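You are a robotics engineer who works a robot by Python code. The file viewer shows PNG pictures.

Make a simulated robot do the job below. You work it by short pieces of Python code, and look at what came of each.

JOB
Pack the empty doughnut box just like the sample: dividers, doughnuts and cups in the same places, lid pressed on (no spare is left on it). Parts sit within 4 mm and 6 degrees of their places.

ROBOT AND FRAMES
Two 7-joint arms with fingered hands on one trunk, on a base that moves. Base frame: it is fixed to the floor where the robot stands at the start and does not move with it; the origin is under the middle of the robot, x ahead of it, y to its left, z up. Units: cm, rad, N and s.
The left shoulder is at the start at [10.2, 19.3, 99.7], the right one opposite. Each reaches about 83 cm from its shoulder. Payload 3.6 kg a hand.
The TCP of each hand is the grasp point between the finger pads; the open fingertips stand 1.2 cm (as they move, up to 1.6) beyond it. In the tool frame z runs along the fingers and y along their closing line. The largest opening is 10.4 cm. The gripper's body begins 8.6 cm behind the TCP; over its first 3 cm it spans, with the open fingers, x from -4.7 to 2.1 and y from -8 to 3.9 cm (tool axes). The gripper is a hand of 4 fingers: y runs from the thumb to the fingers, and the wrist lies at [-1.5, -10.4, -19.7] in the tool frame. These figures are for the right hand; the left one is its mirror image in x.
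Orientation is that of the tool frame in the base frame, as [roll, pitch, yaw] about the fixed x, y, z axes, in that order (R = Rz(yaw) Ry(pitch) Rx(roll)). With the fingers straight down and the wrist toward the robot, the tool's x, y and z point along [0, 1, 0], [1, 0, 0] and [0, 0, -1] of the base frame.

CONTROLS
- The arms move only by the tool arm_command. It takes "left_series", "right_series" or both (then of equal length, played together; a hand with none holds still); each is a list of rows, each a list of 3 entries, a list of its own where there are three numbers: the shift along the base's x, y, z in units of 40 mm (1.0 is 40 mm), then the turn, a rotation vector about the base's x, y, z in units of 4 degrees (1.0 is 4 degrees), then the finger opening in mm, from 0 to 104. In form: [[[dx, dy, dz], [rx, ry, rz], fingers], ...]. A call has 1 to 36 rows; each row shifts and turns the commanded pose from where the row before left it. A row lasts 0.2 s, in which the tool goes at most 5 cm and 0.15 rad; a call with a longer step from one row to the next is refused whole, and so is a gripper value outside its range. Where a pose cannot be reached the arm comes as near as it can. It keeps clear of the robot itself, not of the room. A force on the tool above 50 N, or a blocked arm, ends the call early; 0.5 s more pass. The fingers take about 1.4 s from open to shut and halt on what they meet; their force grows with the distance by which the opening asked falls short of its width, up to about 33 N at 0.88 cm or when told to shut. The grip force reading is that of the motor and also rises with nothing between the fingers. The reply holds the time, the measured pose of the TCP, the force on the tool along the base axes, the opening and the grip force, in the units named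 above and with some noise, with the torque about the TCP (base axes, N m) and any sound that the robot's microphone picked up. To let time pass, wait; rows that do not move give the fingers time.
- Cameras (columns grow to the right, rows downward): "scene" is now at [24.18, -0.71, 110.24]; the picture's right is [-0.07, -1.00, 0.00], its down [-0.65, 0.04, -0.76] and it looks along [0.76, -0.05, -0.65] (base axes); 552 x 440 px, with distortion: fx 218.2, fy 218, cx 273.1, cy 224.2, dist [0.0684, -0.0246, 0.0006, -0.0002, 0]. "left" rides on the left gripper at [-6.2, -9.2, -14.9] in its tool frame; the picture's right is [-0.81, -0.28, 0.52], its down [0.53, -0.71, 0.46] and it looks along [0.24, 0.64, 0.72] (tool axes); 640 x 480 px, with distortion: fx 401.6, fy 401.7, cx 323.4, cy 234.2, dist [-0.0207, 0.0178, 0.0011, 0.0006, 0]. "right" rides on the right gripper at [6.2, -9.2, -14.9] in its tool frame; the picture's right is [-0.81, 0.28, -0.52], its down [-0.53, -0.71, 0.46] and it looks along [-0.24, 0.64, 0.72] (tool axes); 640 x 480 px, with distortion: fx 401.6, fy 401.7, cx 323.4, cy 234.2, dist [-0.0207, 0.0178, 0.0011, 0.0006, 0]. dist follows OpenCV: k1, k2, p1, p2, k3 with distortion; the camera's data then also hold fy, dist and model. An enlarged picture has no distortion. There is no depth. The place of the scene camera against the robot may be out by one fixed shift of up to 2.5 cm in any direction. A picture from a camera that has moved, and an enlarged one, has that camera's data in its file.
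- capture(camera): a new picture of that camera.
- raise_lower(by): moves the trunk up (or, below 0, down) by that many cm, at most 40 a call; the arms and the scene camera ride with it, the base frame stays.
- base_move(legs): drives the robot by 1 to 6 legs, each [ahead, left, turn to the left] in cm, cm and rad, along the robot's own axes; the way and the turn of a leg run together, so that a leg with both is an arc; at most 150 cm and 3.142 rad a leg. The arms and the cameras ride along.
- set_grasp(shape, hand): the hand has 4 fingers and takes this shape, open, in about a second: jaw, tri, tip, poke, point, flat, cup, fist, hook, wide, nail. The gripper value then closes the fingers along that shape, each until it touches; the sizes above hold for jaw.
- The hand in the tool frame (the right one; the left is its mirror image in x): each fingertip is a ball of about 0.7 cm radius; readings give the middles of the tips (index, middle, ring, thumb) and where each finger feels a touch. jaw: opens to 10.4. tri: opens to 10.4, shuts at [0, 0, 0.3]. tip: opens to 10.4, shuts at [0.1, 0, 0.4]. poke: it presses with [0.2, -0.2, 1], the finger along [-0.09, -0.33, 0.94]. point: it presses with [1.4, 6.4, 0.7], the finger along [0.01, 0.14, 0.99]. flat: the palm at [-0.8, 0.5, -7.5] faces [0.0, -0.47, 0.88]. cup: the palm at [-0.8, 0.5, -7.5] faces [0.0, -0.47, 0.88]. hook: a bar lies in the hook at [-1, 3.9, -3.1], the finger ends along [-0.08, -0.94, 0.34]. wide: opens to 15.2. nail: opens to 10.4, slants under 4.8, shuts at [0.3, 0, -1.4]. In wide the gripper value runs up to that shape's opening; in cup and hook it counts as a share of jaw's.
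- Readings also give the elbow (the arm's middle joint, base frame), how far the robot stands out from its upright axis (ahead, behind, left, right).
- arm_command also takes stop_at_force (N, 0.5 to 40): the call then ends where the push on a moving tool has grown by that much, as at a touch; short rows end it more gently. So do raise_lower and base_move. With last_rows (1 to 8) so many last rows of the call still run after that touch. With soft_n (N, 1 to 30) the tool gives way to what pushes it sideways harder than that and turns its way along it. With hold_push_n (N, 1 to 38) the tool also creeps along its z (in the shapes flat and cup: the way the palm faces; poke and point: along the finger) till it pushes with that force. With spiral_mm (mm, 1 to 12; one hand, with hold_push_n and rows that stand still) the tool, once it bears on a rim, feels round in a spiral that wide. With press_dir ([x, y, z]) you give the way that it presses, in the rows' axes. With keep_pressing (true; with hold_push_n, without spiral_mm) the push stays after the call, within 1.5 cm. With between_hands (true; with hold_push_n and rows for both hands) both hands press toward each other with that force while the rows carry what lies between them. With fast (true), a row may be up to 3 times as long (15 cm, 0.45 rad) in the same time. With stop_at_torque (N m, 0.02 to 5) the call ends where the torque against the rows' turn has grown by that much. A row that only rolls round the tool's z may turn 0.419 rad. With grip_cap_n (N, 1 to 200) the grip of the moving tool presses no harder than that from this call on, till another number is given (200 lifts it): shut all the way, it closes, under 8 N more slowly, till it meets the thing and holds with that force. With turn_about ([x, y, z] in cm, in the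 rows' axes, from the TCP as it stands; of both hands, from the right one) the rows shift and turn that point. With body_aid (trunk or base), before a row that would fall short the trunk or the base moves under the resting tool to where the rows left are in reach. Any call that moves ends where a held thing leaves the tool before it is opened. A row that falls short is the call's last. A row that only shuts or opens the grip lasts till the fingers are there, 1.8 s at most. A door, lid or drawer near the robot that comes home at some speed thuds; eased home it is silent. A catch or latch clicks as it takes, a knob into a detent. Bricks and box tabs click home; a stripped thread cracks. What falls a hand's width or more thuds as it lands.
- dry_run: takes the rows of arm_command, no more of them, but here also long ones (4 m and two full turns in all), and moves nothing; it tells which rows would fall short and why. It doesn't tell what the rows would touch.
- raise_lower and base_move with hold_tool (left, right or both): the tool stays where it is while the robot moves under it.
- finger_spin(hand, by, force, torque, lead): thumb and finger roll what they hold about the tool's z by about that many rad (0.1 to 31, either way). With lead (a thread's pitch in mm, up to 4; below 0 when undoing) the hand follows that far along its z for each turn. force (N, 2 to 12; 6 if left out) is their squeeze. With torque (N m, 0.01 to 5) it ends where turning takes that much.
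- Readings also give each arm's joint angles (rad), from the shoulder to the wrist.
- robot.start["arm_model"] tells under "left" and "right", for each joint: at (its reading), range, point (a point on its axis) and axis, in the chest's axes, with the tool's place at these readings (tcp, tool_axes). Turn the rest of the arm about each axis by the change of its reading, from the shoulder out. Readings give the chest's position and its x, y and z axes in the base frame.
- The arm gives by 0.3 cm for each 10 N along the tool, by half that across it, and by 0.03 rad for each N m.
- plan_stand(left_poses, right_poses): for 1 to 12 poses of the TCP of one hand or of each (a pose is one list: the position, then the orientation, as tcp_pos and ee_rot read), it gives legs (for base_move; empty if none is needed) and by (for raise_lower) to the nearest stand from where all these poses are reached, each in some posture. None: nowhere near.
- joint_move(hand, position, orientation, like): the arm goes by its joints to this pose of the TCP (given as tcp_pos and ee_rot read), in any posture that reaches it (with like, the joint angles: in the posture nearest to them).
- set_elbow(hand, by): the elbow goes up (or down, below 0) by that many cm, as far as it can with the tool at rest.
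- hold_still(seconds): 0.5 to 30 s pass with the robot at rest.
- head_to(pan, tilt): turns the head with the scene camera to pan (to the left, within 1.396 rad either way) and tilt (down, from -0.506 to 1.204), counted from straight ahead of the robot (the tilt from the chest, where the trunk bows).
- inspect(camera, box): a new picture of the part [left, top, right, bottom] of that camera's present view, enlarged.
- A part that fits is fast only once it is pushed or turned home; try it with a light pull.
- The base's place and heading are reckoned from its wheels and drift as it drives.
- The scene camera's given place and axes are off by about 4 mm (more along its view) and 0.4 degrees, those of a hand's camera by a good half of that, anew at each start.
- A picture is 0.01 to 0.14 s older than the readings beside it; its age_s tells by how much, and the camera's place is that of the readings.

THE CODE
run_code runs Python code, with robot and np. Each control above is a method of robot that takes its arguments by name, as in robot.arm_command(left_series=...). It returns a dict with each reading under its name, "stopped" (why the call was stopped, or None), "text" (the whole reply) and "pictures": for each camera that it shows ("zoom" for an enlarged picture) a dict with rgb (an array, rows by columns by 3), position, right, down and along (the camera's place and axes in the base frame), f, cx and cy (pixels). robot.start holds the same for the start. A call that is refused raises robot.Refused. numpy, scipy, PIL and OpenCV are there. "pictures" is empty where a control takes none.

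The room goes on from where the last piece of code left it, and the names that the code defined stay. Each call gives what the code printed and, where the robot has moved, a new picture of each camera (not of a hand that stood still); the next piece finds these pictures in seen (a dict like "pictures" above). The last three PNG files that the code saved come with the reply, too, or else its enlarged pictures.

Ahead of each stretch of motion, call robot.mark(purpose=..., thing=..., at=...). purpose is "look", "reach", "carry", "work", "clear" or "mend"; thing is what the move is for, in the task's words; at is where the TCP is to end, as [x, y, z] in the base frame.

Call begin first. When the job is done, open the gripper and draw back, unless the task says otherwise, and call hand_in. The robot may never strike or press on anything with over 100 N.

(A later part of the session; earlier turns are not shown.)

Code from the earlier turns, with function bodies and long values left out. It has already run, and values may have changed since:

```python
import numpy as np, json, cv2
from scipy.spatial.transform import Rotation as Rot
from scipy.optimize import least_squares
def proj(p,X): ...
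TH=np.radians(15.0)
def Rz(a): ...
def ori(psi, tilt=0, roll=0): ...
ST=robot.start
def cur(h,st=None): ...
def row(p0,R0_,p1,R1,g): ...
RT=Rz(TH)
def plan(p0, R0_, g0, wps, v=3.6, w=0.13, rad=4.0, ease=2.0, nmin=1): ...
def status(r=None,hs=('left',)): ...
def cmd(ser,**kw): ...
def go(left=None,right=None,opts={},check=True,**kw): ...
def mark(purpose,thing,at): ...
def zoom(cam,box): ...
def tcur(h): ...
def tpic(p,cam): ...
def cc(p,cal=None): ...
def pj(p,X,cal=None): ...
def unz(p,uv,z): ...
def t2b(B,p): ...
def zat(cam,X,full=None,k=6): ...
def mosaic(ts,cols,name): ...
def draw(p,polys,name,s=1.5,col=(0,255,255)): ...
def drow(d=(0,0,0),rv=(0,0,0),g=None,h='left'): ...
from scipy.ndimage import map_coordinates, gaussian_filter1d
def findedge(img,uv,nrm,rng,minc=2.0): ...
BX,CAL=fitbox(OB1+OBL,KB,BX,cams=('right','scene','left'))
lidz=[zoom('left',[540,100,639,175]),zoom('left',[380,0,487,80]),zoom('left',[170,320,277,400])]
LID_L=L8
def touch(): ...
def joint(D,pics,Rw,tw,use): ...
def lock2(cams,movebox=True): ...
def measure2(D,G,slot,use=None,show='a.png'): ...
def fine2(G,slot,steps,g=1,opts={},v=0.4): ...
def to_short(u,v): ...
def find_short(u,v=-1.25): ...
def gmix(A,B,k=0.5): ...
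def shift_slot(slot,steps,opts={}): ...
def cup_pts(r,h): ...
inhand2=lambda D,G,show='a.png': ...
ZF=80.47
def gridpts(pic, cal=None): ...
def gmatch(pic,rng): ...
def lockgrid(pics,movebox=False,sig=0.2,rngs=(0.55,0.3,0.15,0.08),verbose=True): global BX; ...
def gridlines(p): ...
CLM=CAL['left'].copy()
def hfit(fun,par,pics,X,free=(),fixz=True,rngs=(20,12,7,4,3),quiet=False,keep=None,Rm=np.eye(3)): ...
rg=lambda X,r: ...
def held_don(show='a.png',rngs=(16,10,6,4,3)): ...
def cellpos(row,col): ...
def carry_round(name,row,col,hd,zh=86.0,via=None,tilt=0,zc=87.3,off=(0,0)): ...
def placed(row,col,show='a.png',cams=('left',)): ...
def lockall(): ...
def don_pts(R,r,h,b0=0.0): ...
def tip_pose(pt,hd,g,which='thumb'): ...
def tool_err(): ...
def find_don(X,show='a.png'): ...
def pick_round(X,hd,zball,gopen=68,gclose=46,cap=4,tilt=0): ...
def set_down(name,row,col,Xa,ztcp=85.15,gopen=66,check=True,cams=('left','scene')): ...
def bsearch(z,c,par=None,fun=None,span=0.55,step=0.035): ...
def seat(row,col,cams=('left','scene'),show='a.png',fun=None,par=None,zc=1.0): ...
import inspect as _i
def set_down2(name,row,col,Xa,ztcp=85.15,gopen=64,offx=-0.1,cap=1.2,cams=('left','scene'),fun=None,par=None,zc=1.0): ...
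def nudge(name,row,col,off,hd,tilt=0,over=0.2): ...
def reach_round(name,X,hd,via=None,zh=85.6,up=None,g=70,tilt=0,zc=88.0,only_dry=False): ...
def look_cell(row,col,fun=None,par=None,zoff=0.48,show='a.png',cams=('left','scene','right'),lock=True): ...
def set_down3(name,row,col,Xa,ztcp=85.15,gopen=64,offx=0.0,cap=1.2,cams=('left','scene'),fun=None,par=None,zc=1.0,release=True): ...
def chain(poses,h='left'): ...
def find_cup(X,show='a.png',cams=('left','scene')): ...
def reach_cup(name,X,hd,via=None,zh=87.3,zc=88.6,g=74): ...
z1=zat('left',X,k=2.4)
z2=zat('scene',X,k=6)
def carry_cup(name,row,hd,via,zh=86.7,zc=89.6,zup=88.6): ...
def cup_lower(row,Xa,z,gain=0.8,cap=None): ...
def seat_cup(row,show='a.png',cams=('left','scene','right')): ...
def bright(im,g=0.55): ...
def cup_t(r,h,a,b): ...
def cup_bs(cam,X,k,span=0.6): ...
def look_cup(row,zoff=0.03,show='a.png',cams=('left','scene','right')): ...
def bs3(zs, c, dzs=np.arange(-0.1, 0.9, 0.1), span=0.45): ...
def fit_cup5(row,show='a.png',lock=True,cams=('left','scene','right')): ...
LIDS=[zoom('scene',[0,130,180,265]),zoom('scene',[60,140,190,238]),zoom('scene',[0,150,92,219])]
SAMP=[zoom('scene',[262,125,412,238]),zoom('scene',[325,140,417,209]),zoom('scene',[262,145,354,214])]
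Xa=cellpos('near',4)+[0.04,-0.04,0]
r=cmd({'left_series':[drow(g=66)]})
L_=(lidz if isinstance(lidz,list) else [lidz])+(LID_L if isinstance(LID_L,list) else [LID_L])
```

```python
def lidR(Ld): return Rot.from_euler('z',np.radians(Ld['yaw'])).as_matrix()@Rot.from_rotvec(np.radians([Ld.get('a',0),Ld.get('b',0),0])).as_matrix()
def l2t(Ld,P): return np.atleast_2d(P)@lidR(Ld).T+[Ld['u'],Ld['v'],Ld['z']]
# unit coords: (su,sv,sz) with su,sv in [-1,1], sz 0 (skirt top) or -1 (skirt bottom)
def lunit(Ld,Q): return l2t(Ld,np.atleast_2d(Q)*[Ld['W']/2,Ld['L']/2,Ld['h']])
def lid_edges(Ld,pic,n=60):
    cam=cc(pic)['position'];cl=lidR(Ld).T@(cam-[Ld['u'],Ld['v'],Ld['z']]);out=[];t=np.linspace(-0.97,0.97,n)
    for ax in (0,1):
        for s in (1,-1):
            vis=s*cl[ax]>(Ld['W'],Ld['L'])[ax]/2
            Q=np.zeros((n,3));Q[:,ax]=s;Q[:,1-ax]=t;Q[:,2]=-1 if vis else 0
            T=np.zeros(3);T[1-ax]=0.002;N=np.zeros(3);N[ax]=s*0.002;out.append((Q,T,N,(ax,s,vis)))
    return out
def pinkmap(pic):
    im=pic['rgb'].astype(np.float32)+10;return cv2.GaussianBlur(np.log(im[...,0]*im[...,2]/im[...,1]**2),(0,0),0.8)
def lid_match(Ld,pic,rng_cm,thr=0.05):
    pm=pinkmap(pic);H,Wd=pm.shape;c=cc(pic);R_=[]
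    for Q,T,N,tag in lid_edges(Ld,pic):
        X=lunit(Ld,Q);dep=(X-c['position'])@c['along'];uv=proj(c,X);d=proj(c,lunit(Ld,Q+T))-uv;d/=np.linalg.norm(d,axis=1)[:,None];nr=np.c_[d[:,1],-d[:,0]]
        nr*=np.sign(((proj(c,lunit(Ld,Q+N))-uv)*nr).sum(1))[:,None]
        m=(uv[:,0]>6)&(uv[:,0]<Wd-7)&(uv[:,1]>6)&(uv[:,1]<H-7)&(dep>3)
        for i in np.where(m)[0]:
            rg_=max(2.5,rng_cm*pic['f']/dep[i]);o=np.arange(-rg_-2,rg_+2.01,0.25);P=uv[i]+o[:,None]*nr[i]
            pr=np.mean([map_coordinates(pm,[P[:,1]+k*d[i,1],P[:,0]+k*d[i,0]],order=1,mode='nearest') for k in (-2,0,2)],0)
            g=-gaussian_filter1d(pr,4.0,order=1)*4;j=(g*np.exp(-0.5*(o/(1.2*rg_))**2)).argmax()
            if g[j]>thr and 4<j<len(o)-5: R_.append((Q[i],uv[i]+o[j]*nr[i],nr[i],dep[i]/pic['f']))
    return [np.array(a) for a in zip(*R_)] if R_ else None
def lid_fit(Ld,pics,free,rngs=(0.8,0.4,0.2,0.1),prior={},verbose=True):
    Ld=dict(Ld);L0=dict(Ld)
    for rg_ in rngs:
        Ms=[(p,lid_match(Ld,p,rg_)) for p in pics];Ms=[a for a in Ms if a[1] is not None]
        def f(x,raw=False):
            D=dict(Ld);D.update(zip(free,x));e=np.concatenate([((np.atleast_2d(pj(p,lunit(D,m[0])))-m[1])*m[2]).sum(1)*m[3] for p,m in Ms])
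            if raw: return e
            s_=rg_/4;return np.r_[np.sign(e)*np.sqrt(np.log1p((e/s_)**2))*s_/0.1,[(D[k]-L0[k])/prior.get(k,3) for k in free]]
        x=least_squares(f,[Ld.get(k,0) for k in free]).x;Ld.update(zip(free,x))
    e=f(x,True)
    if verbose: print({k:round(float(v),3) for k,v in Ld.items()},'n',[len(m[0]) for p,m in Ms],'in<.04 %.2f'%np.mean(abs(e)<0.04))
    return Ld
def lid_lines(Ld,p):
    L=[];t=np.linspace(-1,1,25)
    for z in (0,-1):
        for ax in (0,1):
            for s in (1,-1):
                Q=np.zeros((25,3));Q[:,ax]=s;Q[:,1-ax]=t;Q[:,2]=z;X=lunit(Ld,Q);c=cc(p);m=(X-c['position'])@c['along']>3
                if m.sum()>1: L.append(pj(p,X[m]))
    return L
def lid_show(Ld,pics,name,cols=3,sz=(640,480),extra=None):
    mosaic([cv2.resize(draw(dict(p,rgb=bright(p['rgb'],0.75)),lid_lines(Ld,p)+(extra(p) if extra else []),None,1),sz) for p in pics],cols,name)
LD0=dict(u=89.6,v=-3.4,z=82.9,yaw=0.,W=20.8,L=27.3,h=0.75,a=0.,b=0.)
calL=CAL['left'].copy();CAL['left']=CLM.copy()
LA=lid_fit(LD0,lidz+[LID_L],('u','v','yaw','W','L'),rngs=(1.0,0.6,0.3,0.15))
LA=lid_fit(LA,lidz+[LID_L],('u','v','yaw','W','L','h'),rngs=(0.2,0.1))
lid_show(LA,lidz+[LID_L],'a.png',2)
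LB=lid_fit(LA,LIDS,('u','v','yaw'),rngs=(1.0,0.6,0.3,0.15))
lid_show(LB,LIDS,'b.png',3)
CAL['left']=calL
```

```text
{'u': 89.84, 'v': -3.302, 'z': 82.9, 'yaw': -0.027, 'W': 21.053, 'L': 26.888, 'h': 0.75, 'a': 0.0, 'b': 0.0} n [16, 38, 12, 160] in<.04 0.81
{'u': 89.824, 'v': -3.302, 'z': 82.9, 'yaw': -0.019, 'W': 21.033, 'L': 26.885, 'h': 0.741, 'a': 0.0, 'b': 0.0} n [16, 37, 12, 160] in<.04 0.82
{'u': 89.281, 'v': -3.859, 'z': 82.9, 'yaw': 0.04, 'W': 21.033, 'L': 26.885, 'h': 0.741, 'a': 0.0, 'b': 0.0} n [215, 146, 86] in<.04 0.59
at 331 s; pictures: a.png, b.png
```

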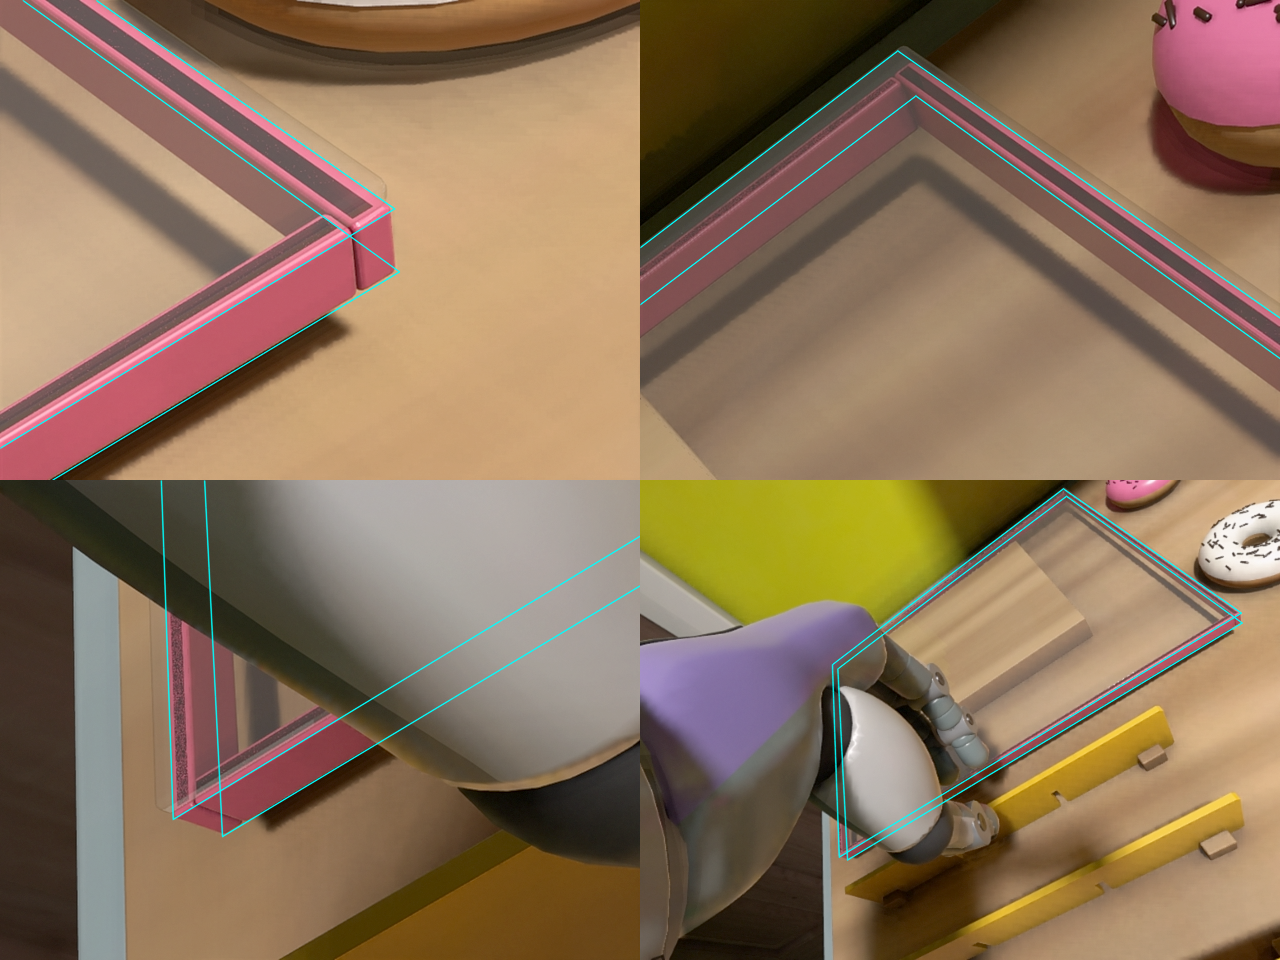

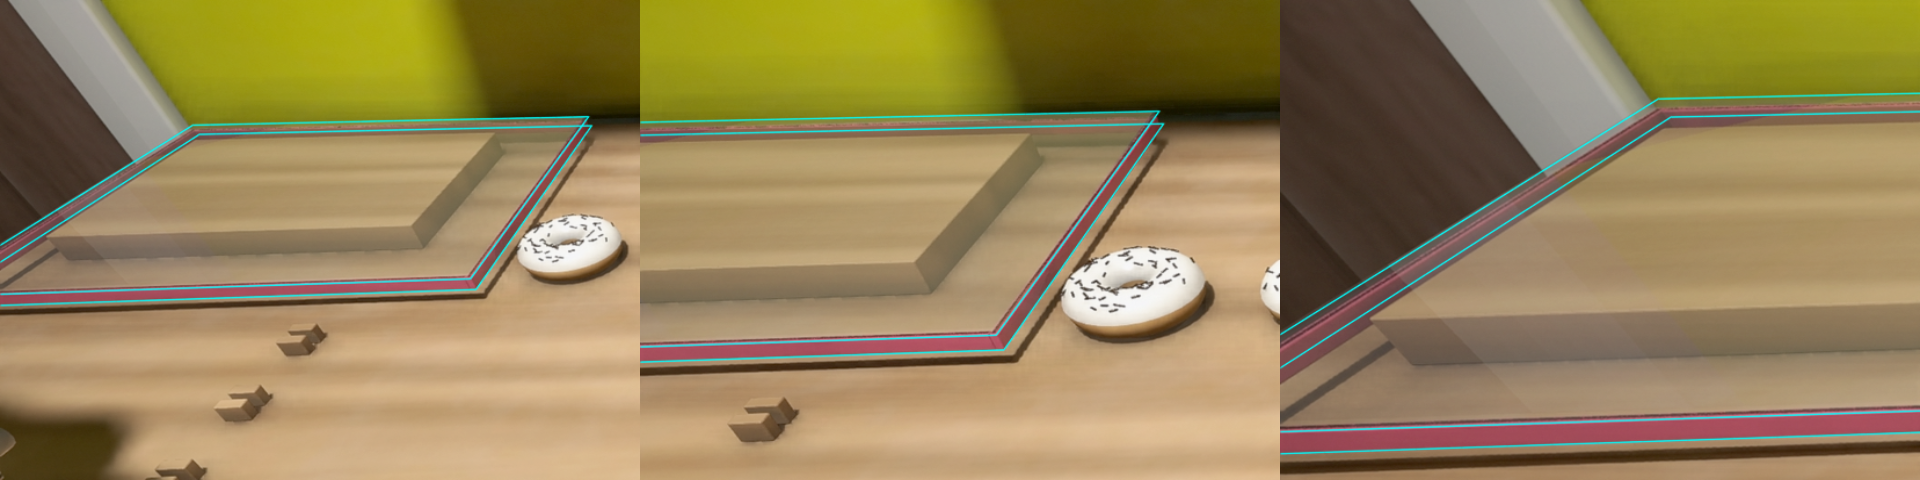

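```python
def lunit(Ld,Q):
    Q=np.atleast_2d(Q);P=Q[:,:3]*[Ld['W']/2,(Ld['W']+Ld['dL'])/2,Ld['h']]
    if Q.shape[1]>3: P=P+np.c_[Q[:,3:5]*Ld['th'],np.zeros(len(Q))]
    return l2t(Ld,P)
def lid_edges(Ld,pic,n=60):
    cam=cc(pic)['position'];cl=lidR(Ld).T@(cam-[Ld['u'],Ld['v'],Ld['z']]);out=[];t=np.linspace(-0.96,0.96,n);half=(Ld['W']/2,(Ld['W']+Ld['dL'])/2)
    for ax in (0,1):
        for s in (1,-1):
            vis=s*cl[ax]>half[ax]
            for kind in (('ob',) if vis else ('ot','ib')):
                if kind=='ot' and not Ld.get('useot',1): continue
                if kind=='ib' and not Ld.get('useib',1): continue
                Q=np.zeros((n,5));Q[:,ax]=s;Q[:,1-ax]=t;Q[:,2]=0 if kind=='ot' else -1
                if kind=='ib': Q[:,3+ax]=-s
                T=np.zeros(5);T[1-ax]=0.002;N=np.zeros(5);N[ax]=s*0.002*(-1 if kind=='ib' else 1);out.append((Q,T,N,(ax,s,kind)))
    return out
def lid_lines(Ld,p):
    L=[];c=cc(p)
    for Q,T,N,tag in lid_edges(dict(Ld,useot=1,useib=1),p,25):
        X=lunit(Ld,Q);m=(X-c['position'])@c['along']>3
        if m.sum()>1: L.append(pj(p,X[m]))
    return L
calL=CAL['left'].copy();CAL['left']=CLM.copy()
LD0=dict(u=89.7,v=-3.3,z=82.7,yaw=0.,W=20.6,dL=6.5,h=0.75,th=0.27,a=0.,b=0.,useot=0)
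P_=lidz+[LID_L]+LIDS
LA=lid_fit(LD0,P_,('u','v','z','yaw','W'),rngs=(0.6,0.4,0.3,0.15))
LA['useot']=1
LA=lid_fit(LA,P_,('u','v','z','yaw','W','h','th'),rngs=(0.15,0.1))
lid_show(LA,lidz[:3]+LIDS,'a.png',3)
CAL['left']=calL
# sample lid
LS=dict(LA,u=92.5,v=-60,z=84.45,useib=0)
print([unz(SAMP[0],np.array(q)*640/900,83.7) for q in ((107,1092-675),(858,1056-675))])
```

```text
{'u': 89.779, 'v': -3.291, 'z': 82.499, 'yaw': -0.022, 'W': 20.77, 'dL': 6.5, 'h': 0.75, 'th': 0.27, 'a': 0.0, 'b': 0.0, 'useot': 0.0} n [12, 25, 8, 156, 204, 133, 89] in<.04 0.71
{'u': 89.732, 'v': -3.325, 'z': 82.461, 'yaw': -0.001, 'W': 20.767, 'dL': 6.5, 'h': 0.678, 'th': 0.312, 'a': 0.0, 'b': 0.0, 'useot': 1.0} n [23, 54, 5, 269, 306, 189, 142] in<.04 0.66
[array([ 78.323, -46.066,  83.7  ]), array([ 79.057, -76.467,  83.7  ])]
at 331 s; pictures: a.png
```

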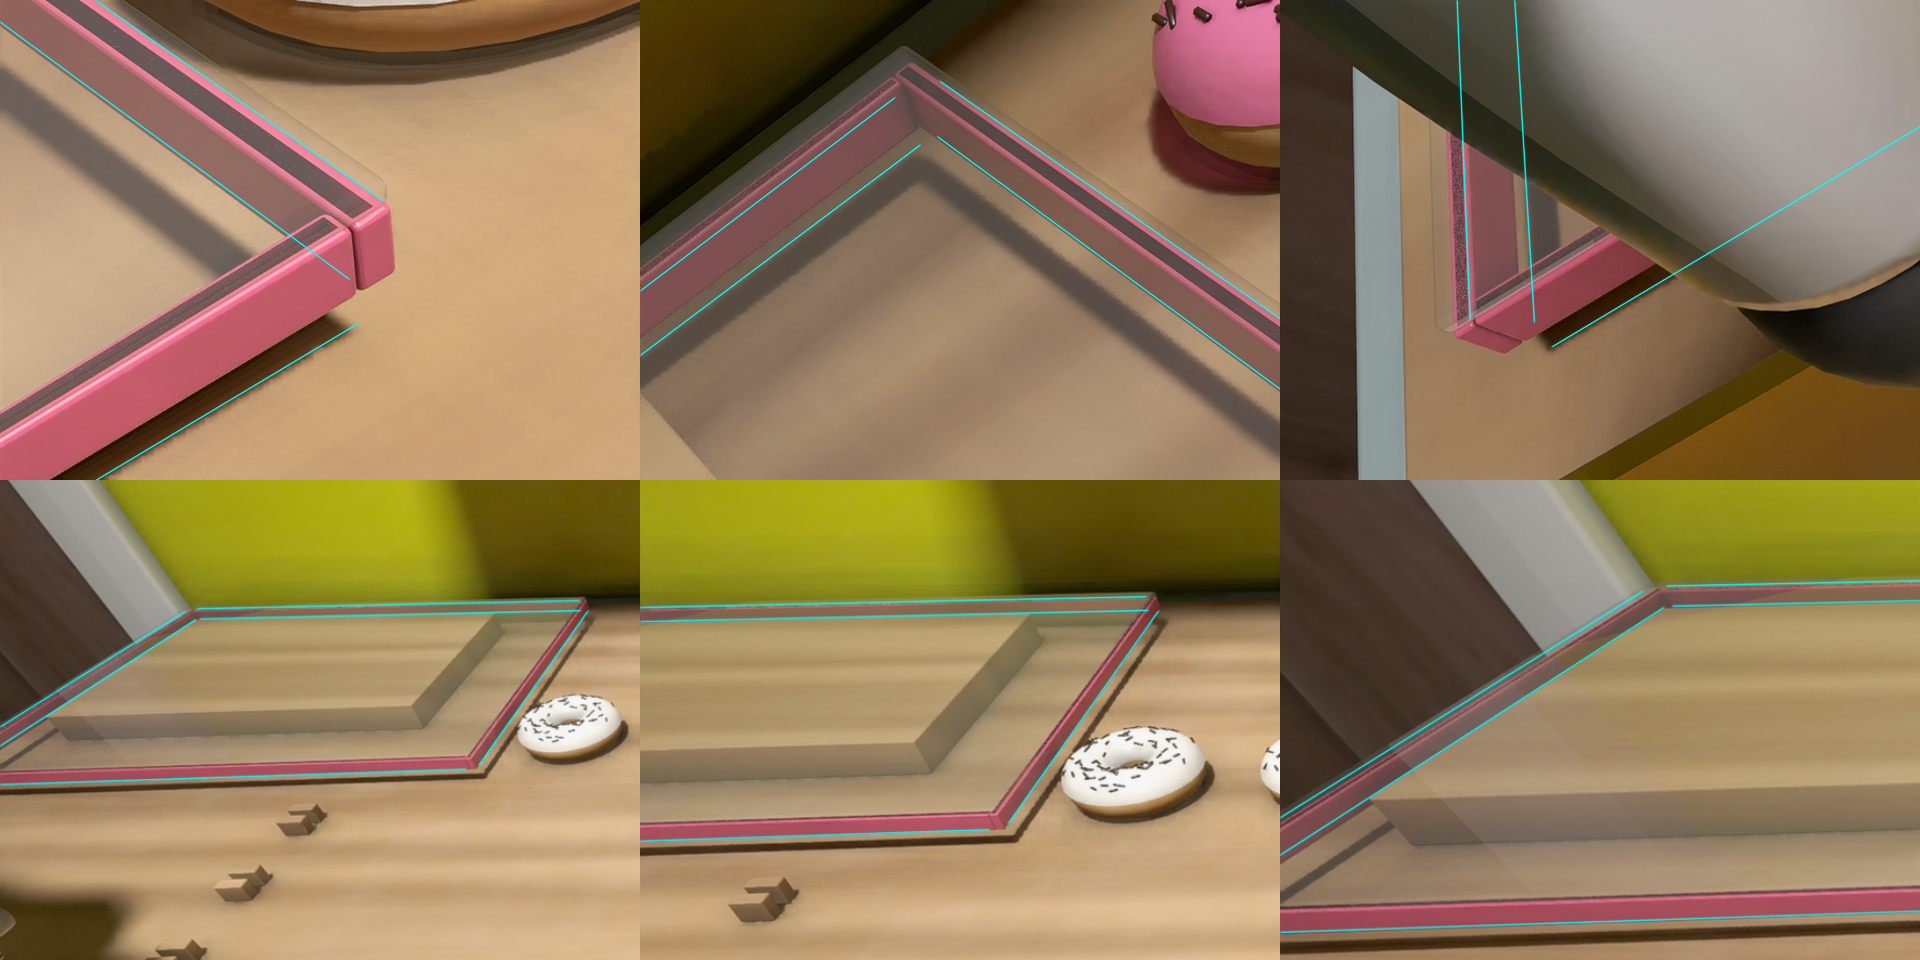

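```python
print([z['rgb'].shape for z in SAMP])
H_,W_=SAMP[0]['rgb'].shape[:2]
cs=[unz(SAMP[0],np.array(q)*[W_/900,H_/675],83.7) for q in ((107,1092-675),(858,1056-675))];print(cs)
m=(cs[0]+cs[1])/2;d=cs[0]-cs[1];yaw=np.degrees(np.arctan2(-d[0],d[1]))
LS=dict(LA,u=m[0]+10.35,v=m[1]+10.35*np.sin(np.radians(yaw)),z=84.42,yaw=yaw,useib=0,useot=1)
LS=lid_fit(LS,SAMP,('u','v','yaw','z'),rngs=(0.4,0.25,0.15))
def boxlines(p,Ld=None,zs=(79.7,84.43),W=19.9,L=26.4):
    out=[]
    for z in zs:
        P=np.array([[1,1],[1,-1],[-1,-1],[-1,1],[1,1]])*[W/2,L/2];P=np.c_[P,np.zeros(5)]@Rz(np.radians(Ld['yaw'])).T+[Ld['u'],Ld['v'],z];out.append(pj(p,P))
    return out
lid_show(LS,SAMP,'a.png',2,(900,675),extra=lambda p:boxlines(p,LS))
```

```text
[(443, 552, 3), (443, 552, 3), (443, 552, 3)]
[array([ 80.585, -45.717,  83.7  ]), array([ 81.516, -72.873,  83.7  ])]
{'u': 91.103, 'v': -58.953, 'z': 84.593, 'yaw': 2.113, 'W': 20.767, 'dL': 6.5, 'h': 0.678, 'th': 0.312, 'a': 0.0, 'b': 0.0, 'useot': 1.0, 'useib': 0.0} n [240, 124, 147] in<.04 0.66
at 331 s; pictures: a.png
```

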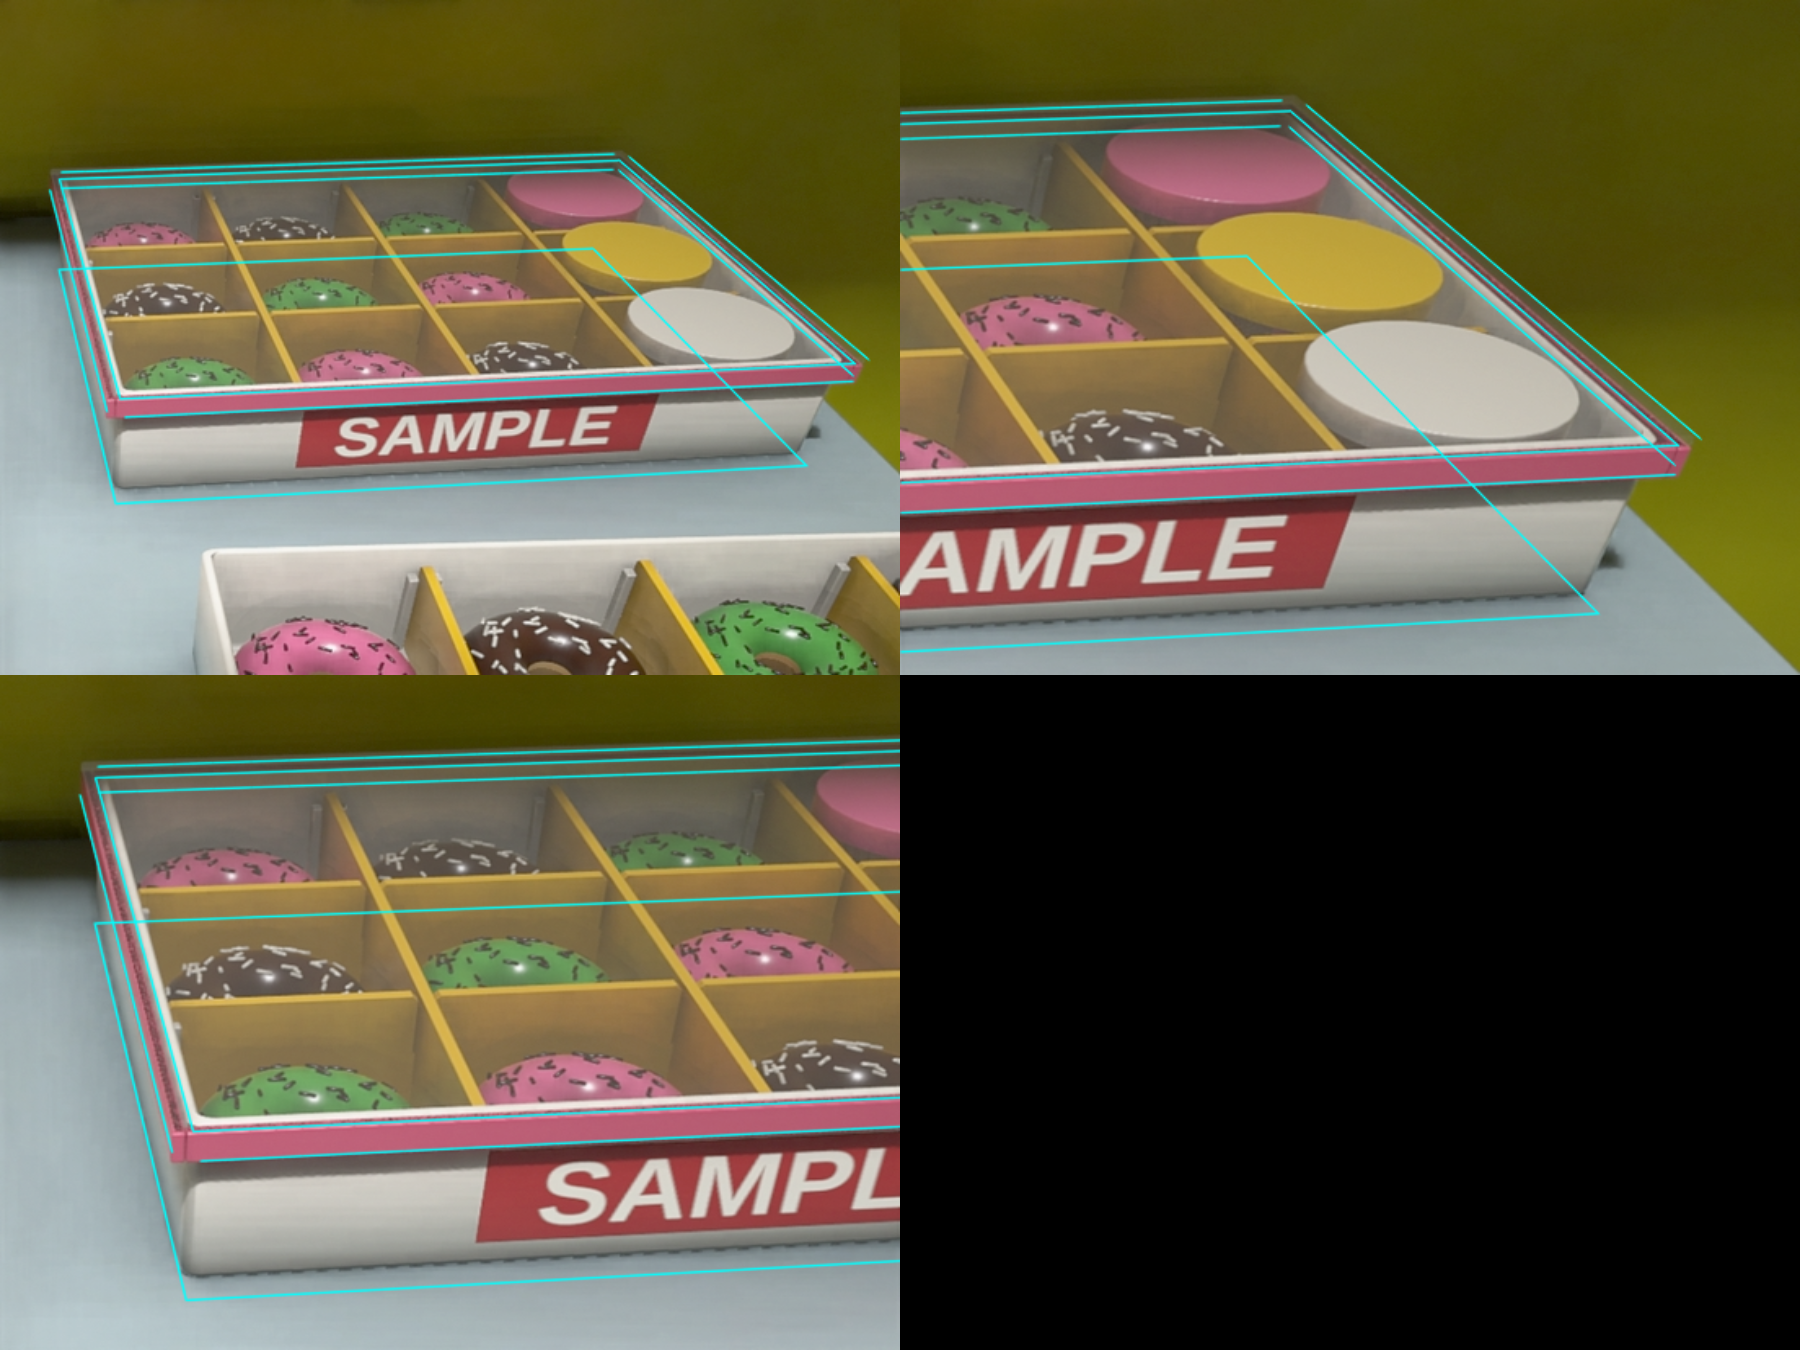

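```python
def stand_now():
    x,y,a=ST['robot x, y, heading'];return (RT.T@np.array([x,y,0]))[:2],np.degrees(a-TH)
print(stand_now())
def vdry3(stand,left,right,pre=None,n=200):
    s0,_=stand_now();sh=np.r_[s0-np.array(stand),0];ser={}
    for h,poses in (('left',left),('right',right)):
        p,R=cur(h);rows=[]
        for q,Rq in (pre[h] if pre else []):
            pn,Rn=RT@np.array(q,float),RT@Rq;rows.append(row(p,R,pn,Rn,60));p,R=pn,Rn
        for q,Rq in poses:
            pn,Rn=RT@(np.array(q,float)+sh),RT@Rq;rows.append(row(p,R,pn,Rn,60));p,R=pn,Rn
        ser[h+'_series']=rows
    try: return ' | '.join(l[:n] for l in robot.dry_run(**ser)['text'].split('\n') if 'fingertips' not in l)
    except robot.Refused as e: return 'REF '+str(e)
pre={'left':[([62,-60,89],ori(-70)),([72,-27,89],ori(0))],'right':[([62,-75,94],ori(-20,-20,15)),([72,-56,89],ori(-5))]}
pickL=[([89.7,11.6,87],ori(5)),([89.7,11.05,82.6],ori(5)),([89.7,11.05,87.5],ori(5))]
pickR=[([89.8,-18.2,87],ori(-5)),([89.8,-17.65,82.6],ori(-5)),([89.8,-17.65,87.5],ori(-5))]
plL=[([62.2,-46.15,87.5],ori(3.7)),([62.2,-46.15,84.5],ori(3.7))];plR=[([61.5,-74.85,87.5],ori(-6.3)),([61.5,-74.85,84.5],ori(-6.3))]
for sv in (-5,-12,-18,-24,-30,-36):
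    print('pick',sv,vdry3((18.7,sv),pickL,pickR,pre))
for sv in (-30,-36,-42,-48,-54,-60):
    print('place',sv,vdry3((18.7,sv),plL,plR,pre))
```

```text
(array([ 18.72 , -41.178]), np.float64(-0.3895762241640063))
pick -5 every row is in reach
pick -12 every row is in reach
pick -18 every row is in reach
pick -24 every row is in reach
pick -30 right hand would fall short: row 5 (row 5: the arm would meet the robot's body; short by 1.5 cm and 0.0 rad; no clear posture reaches the last pose from here; it does with the base 0.0 cm ahead and 10
pick -36 right hand would fall short: row 3, 4, 5 (row 3: the arm would meet the robot's body; short by 4.1 cm and 0.0 rad; no clear posture reaches the last pose from here; it does with the base 7.1 cm ahead 
place -30 every row is in reach
place -36 every row is in reach
place -42 every row is in reach
place -48 every row is in reach
place -54 right hand would fall short: row 3, 4 (row 3: joint 4 at its end (1 is at the shoulder); short by 0.7 cm and 0.0 rad; the last pose is in reach with the trunk moved by -20.0 cm; with body_aid the robo
place -60 left hand would fall short: row 4 (row 4: joint 4 at its end (1 is at the shoulder); short by 2.1 cm and 0.0 rad; the last pose is in reach with the trunk moved by 5.0 cm; with body_aid the robot look | right hand would fall short: row 4 (row 4: joint 4 at its end (1 is at the shoulder); short by 3.1 cm and 0.0 rad; the last pose is in reach with the trunk moved by 10.0 cm; with body_aid the robot lo
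at 331 s; pictures: scene
```

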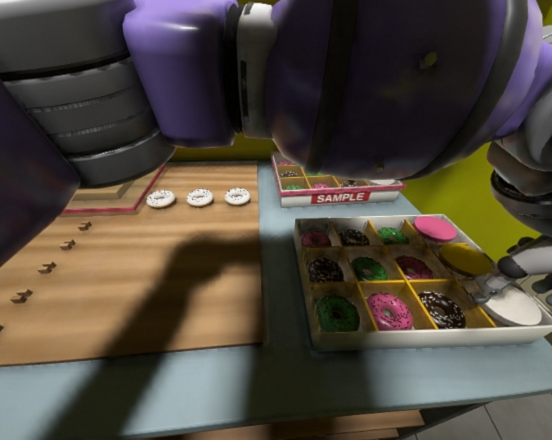

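```python
def pair(c,yaw,z,gap=14.35,hl=5,hr=-5):
    e=np.array([-np.sin(np.radians(yaw)),np.cos(np.radians(yaw)),0]);c=np.array([c[0],c[1],z])
    return (c+gap*e,ori(yaw+hl)),(c-gap*e,ori(yaw+hr))
seq=[pair((89.7,-3.3),0,87,15),pair((89.7,-3.3),0,82.6),pair((89.7,-3.3),0,88),pair((80,-22),0,88),pair((71,-41),-1,88),pair((61.85,-60.5),-1.3,88),pair((61.85,-60.5),-1.3,84.5),pair((61.85,-60.5),-1.3,87,13),pair((61.85,-60.5),-1.3,85.8,12.5)]
for su in (18.7,):
  for sv in (-20,-23,-25,-27,-29):
    print(su,sv,vdry3((su,sv),[a[0] for a in seq],[a[1] for a in seq],pre,n=150))
```

```text
18.7 -20 left hand would fall short: row 8, 9, 10, 11 (row 8: joint 2 at its end (1 is at the shoulder); short by 1.1 cm and 0.0 rad; no clear posture reaches  | right hand would fall short: row 8, 9, 10 (row 8: joint 7 at its end (1 is at the shoulder); short by 2.3 cm and 0.0 rad; another posture of the arm r
18.7 -23 every row is in reach
18.7 -25 every row is in reach
18.7 -27 every row is in reach
18.7 -29 every row is in reach
at 331 s; pictures: scene
```

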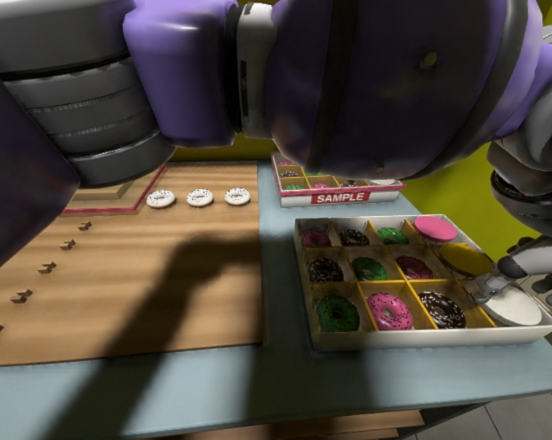

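```python
p0,R0_=tcur('left');e=np.array([72,-30,88.5]);mark('clear','white cup',e)
go([(p0+[0,0,2.6],R0_,66,1.5),(e,ori(-45),80)],v=3.3,w=0.12,ease=2)
lockall()
res={}
for rw in ('far','mid','near'):
    for col in (1,2,3):
        c=cellpos(rw,col)*[1,1,0]+[0,0,ZF+1.0];o=[]
        for cm,k in (('scene',6),('right',5)):
            z=zat(cm,c,k=k);X=bsearch(z,c,span=0.45,step=0.03);o.append((t2b(BX,X)-t2b(BX,c))[:2])
        print(rw,col,o)
fit_cup5('near','b.png',lock=False,cams=('scene','right'))
z1=zoom('scene',[285,195,551,400]);z2=zoom('right',[0,120,340,400])
mosaic([cv2.resize(bright(z['rgb'],0.75),(880,700)) for z in (z1,z2)],2,'a.png')
```

```text
>> left joints allow a turn about the tool's z of: [2.967, -3.142]
left t 334.9 p [ 71.869 -30.053  88.667] hd/tilt/roll [-45.006   0.184  -0.116] F [-0.167  0.148  0.1  ] M [ 0.003  0.01  -0.04 ] w 8.15 gf 0.0
grid right n 359 in<0.04 0.99 box moved [ 0.011 -0.001 -0.012]
grid scene n 326 in<0.04 0.99 cal [ 0.003  0.006  0.268 -0.284 -0.058  0.558]
Traceback (most recent call last):
  File "code182", line 4, in <module>
    lockall()
    ~~~~~~~^^
  File "code115", line 5, in lockall
    lockgrid([zoom('left',[230,60,560,308]),zoom('left',[250,230,580,478])],sig=0.15)
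    ~~~~~~~~^^^^^^^^^^^^^^^^^^^^^^^^^^^^^^^^^^^^^^^^^^^^^^^^^^^^^^^^^^^^^^^^^^^^^^^^^
  File "code106", line 45, in lockgrid
    x=least_squares(f,np.zeros(3 if movebox else 6) if rg==rngs[0] else x).x;BX,cal=un(x);CAL.update(cal)
      ~~~~~~~~~~~~~^^^^^^^^^^^^^^^^^^^^^^^^^^^^^^^^^^^^^^^^^^^^^^^^^^^^^^^
  File "code106", line 42, in f
    B,cal=un(x);e=np.concatenate([((np.atleast_2d(pj(p,b2t(B,m[0]),cal))-m[1])*m[2]).sum(1)*k for p,m,k in Ms])
                  ~~~~~~~~~~~~~~^^^^^^^^^^^^^^^^^^^^^^^^^^^^^^^^^^^^^^^^^^^^^^^^^^^^^^^^^^^^^^^^^^^^^^^^^^^^^^^
ValueError: need at least one array to concatenate
at 335 s; pictures: scene, left, 2769_zoom.png, 2770_zoom.png, 2771_zoom.png
```

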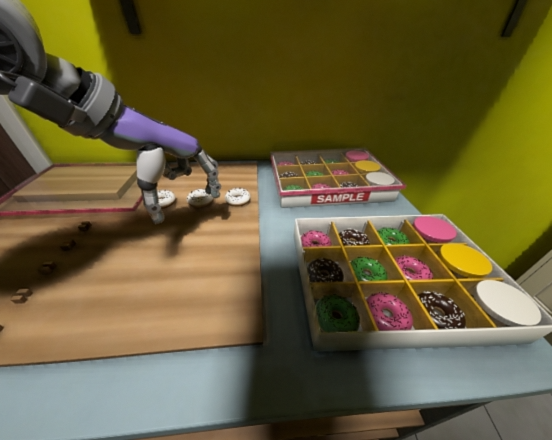

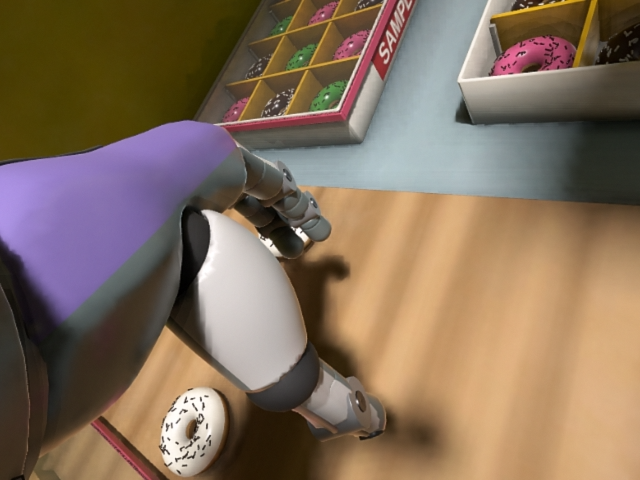

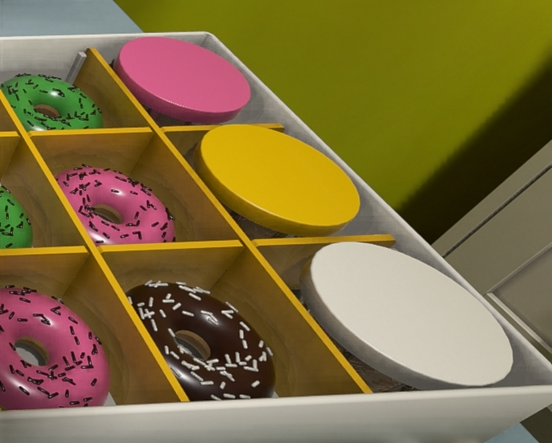

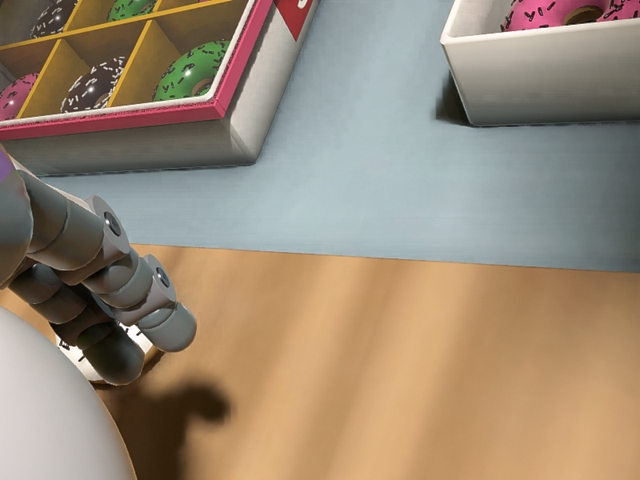

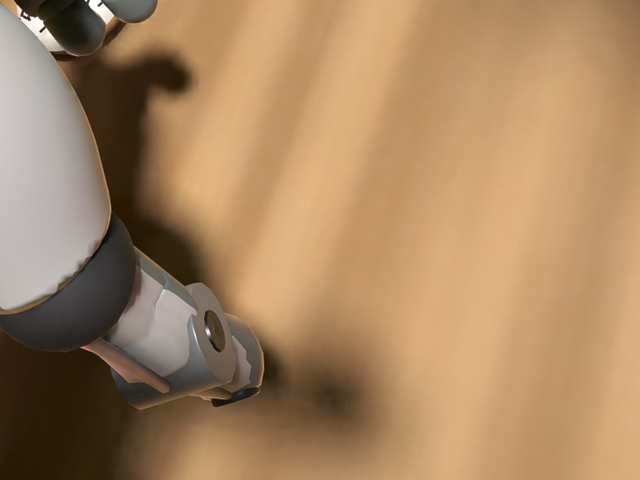

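```python
CAL['left']=CLM.copy()
for rw in ('far','mid','near'):
    for col in (1,2,3):
        c=cellpos(rw,col)*[1,1,0]+[0,0,ZF+1.0];o=[]
        for cm,k in (('scene',6),('right',5)):
            z=zat(cm,c,k=k);X=bsearch(z,c,span=0.45,step=0.03);o.append((t2b(BX,X)-t2b(BX,c))[:2])
        print(rw,col,o)
for rw in ('far','mid','near'): fit_cup5(rw,'b.png',lock=False,cams=('scene','right'))
z1=zoom('scene',[285,195,551,400]);z2=zoom('right',[0,120,340,400])
mosaic([cv2.resize(bright(z['rgb'],0.75),(880,700)) for z in (z1,z2)],2,'a.png')
print(CAL)
```

```text
far 1 [array([-0.122,  0.087]), array([-0.125,  0.207])]
far 2 [array([-0.03 , -0.001]), array([-0.001,  0.06 ])]
far 3 [array([ 0.125, -0.207]), array([ 0.123, -0.147])]
mid 1 [array([-0.149, -0.033]), array([-0.057, -0.121])]
mid 2 [array([-0.091,  0.058]), array([-0.093,  0.148])]
mid 3 [array([-0.001,  0.06 ]), array([-0.063,  0.149])]
near 1 [array([0.06 , 0.001]), array([ 0.092, -0.088])]
near 2 [array([ 0.152, -0.087]), array([0.119, 0.033])]
near 3 [array([0.089, 0.062]), array([0.088, 0.092])]
search [0.158 0.18  0.8  ] 0.022500000000000853
[ 68.283 -70.187  85.104] {'r': 2.97, 'h': 0.7, 'a': 0.847, 'b': -0.305} n 140 in<1.5 0.91
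  -> [0.176 0.179 0.774]
search [-0.023  0.     0.8  ] 0.022500000000000853
[ 61.589 -70.216  85.122] {'r': 2.97, 'h': 0.7, 'a': 0.605, 'b': -0.123} n 156 in<1.5 0.92
  -> [-0.019  0.007  0.792]
search [-0.203 -0.135  0.8  ] 0.022500000000000853
[ 54.9   -70.24   85.131] {'r': 2.97, 'h': 0.7, 'a': 0.06, 'b': 1.137} n 141 in<1.5 0.91
  -> [-0.21  -0.159  0.801]
{'left': array([ 0.12,  0.18,  0.1 , -0.22, -0.15,  0.22]), 'right': array([-0.089,  0.055, -0.081,  0.021, -0.126,  0.037]), 'scene': array([ 0.003,  0.006,  0.268, -0.284, -0.058,  0.558])}
at 335 s; pictures: b.png, a.png
```

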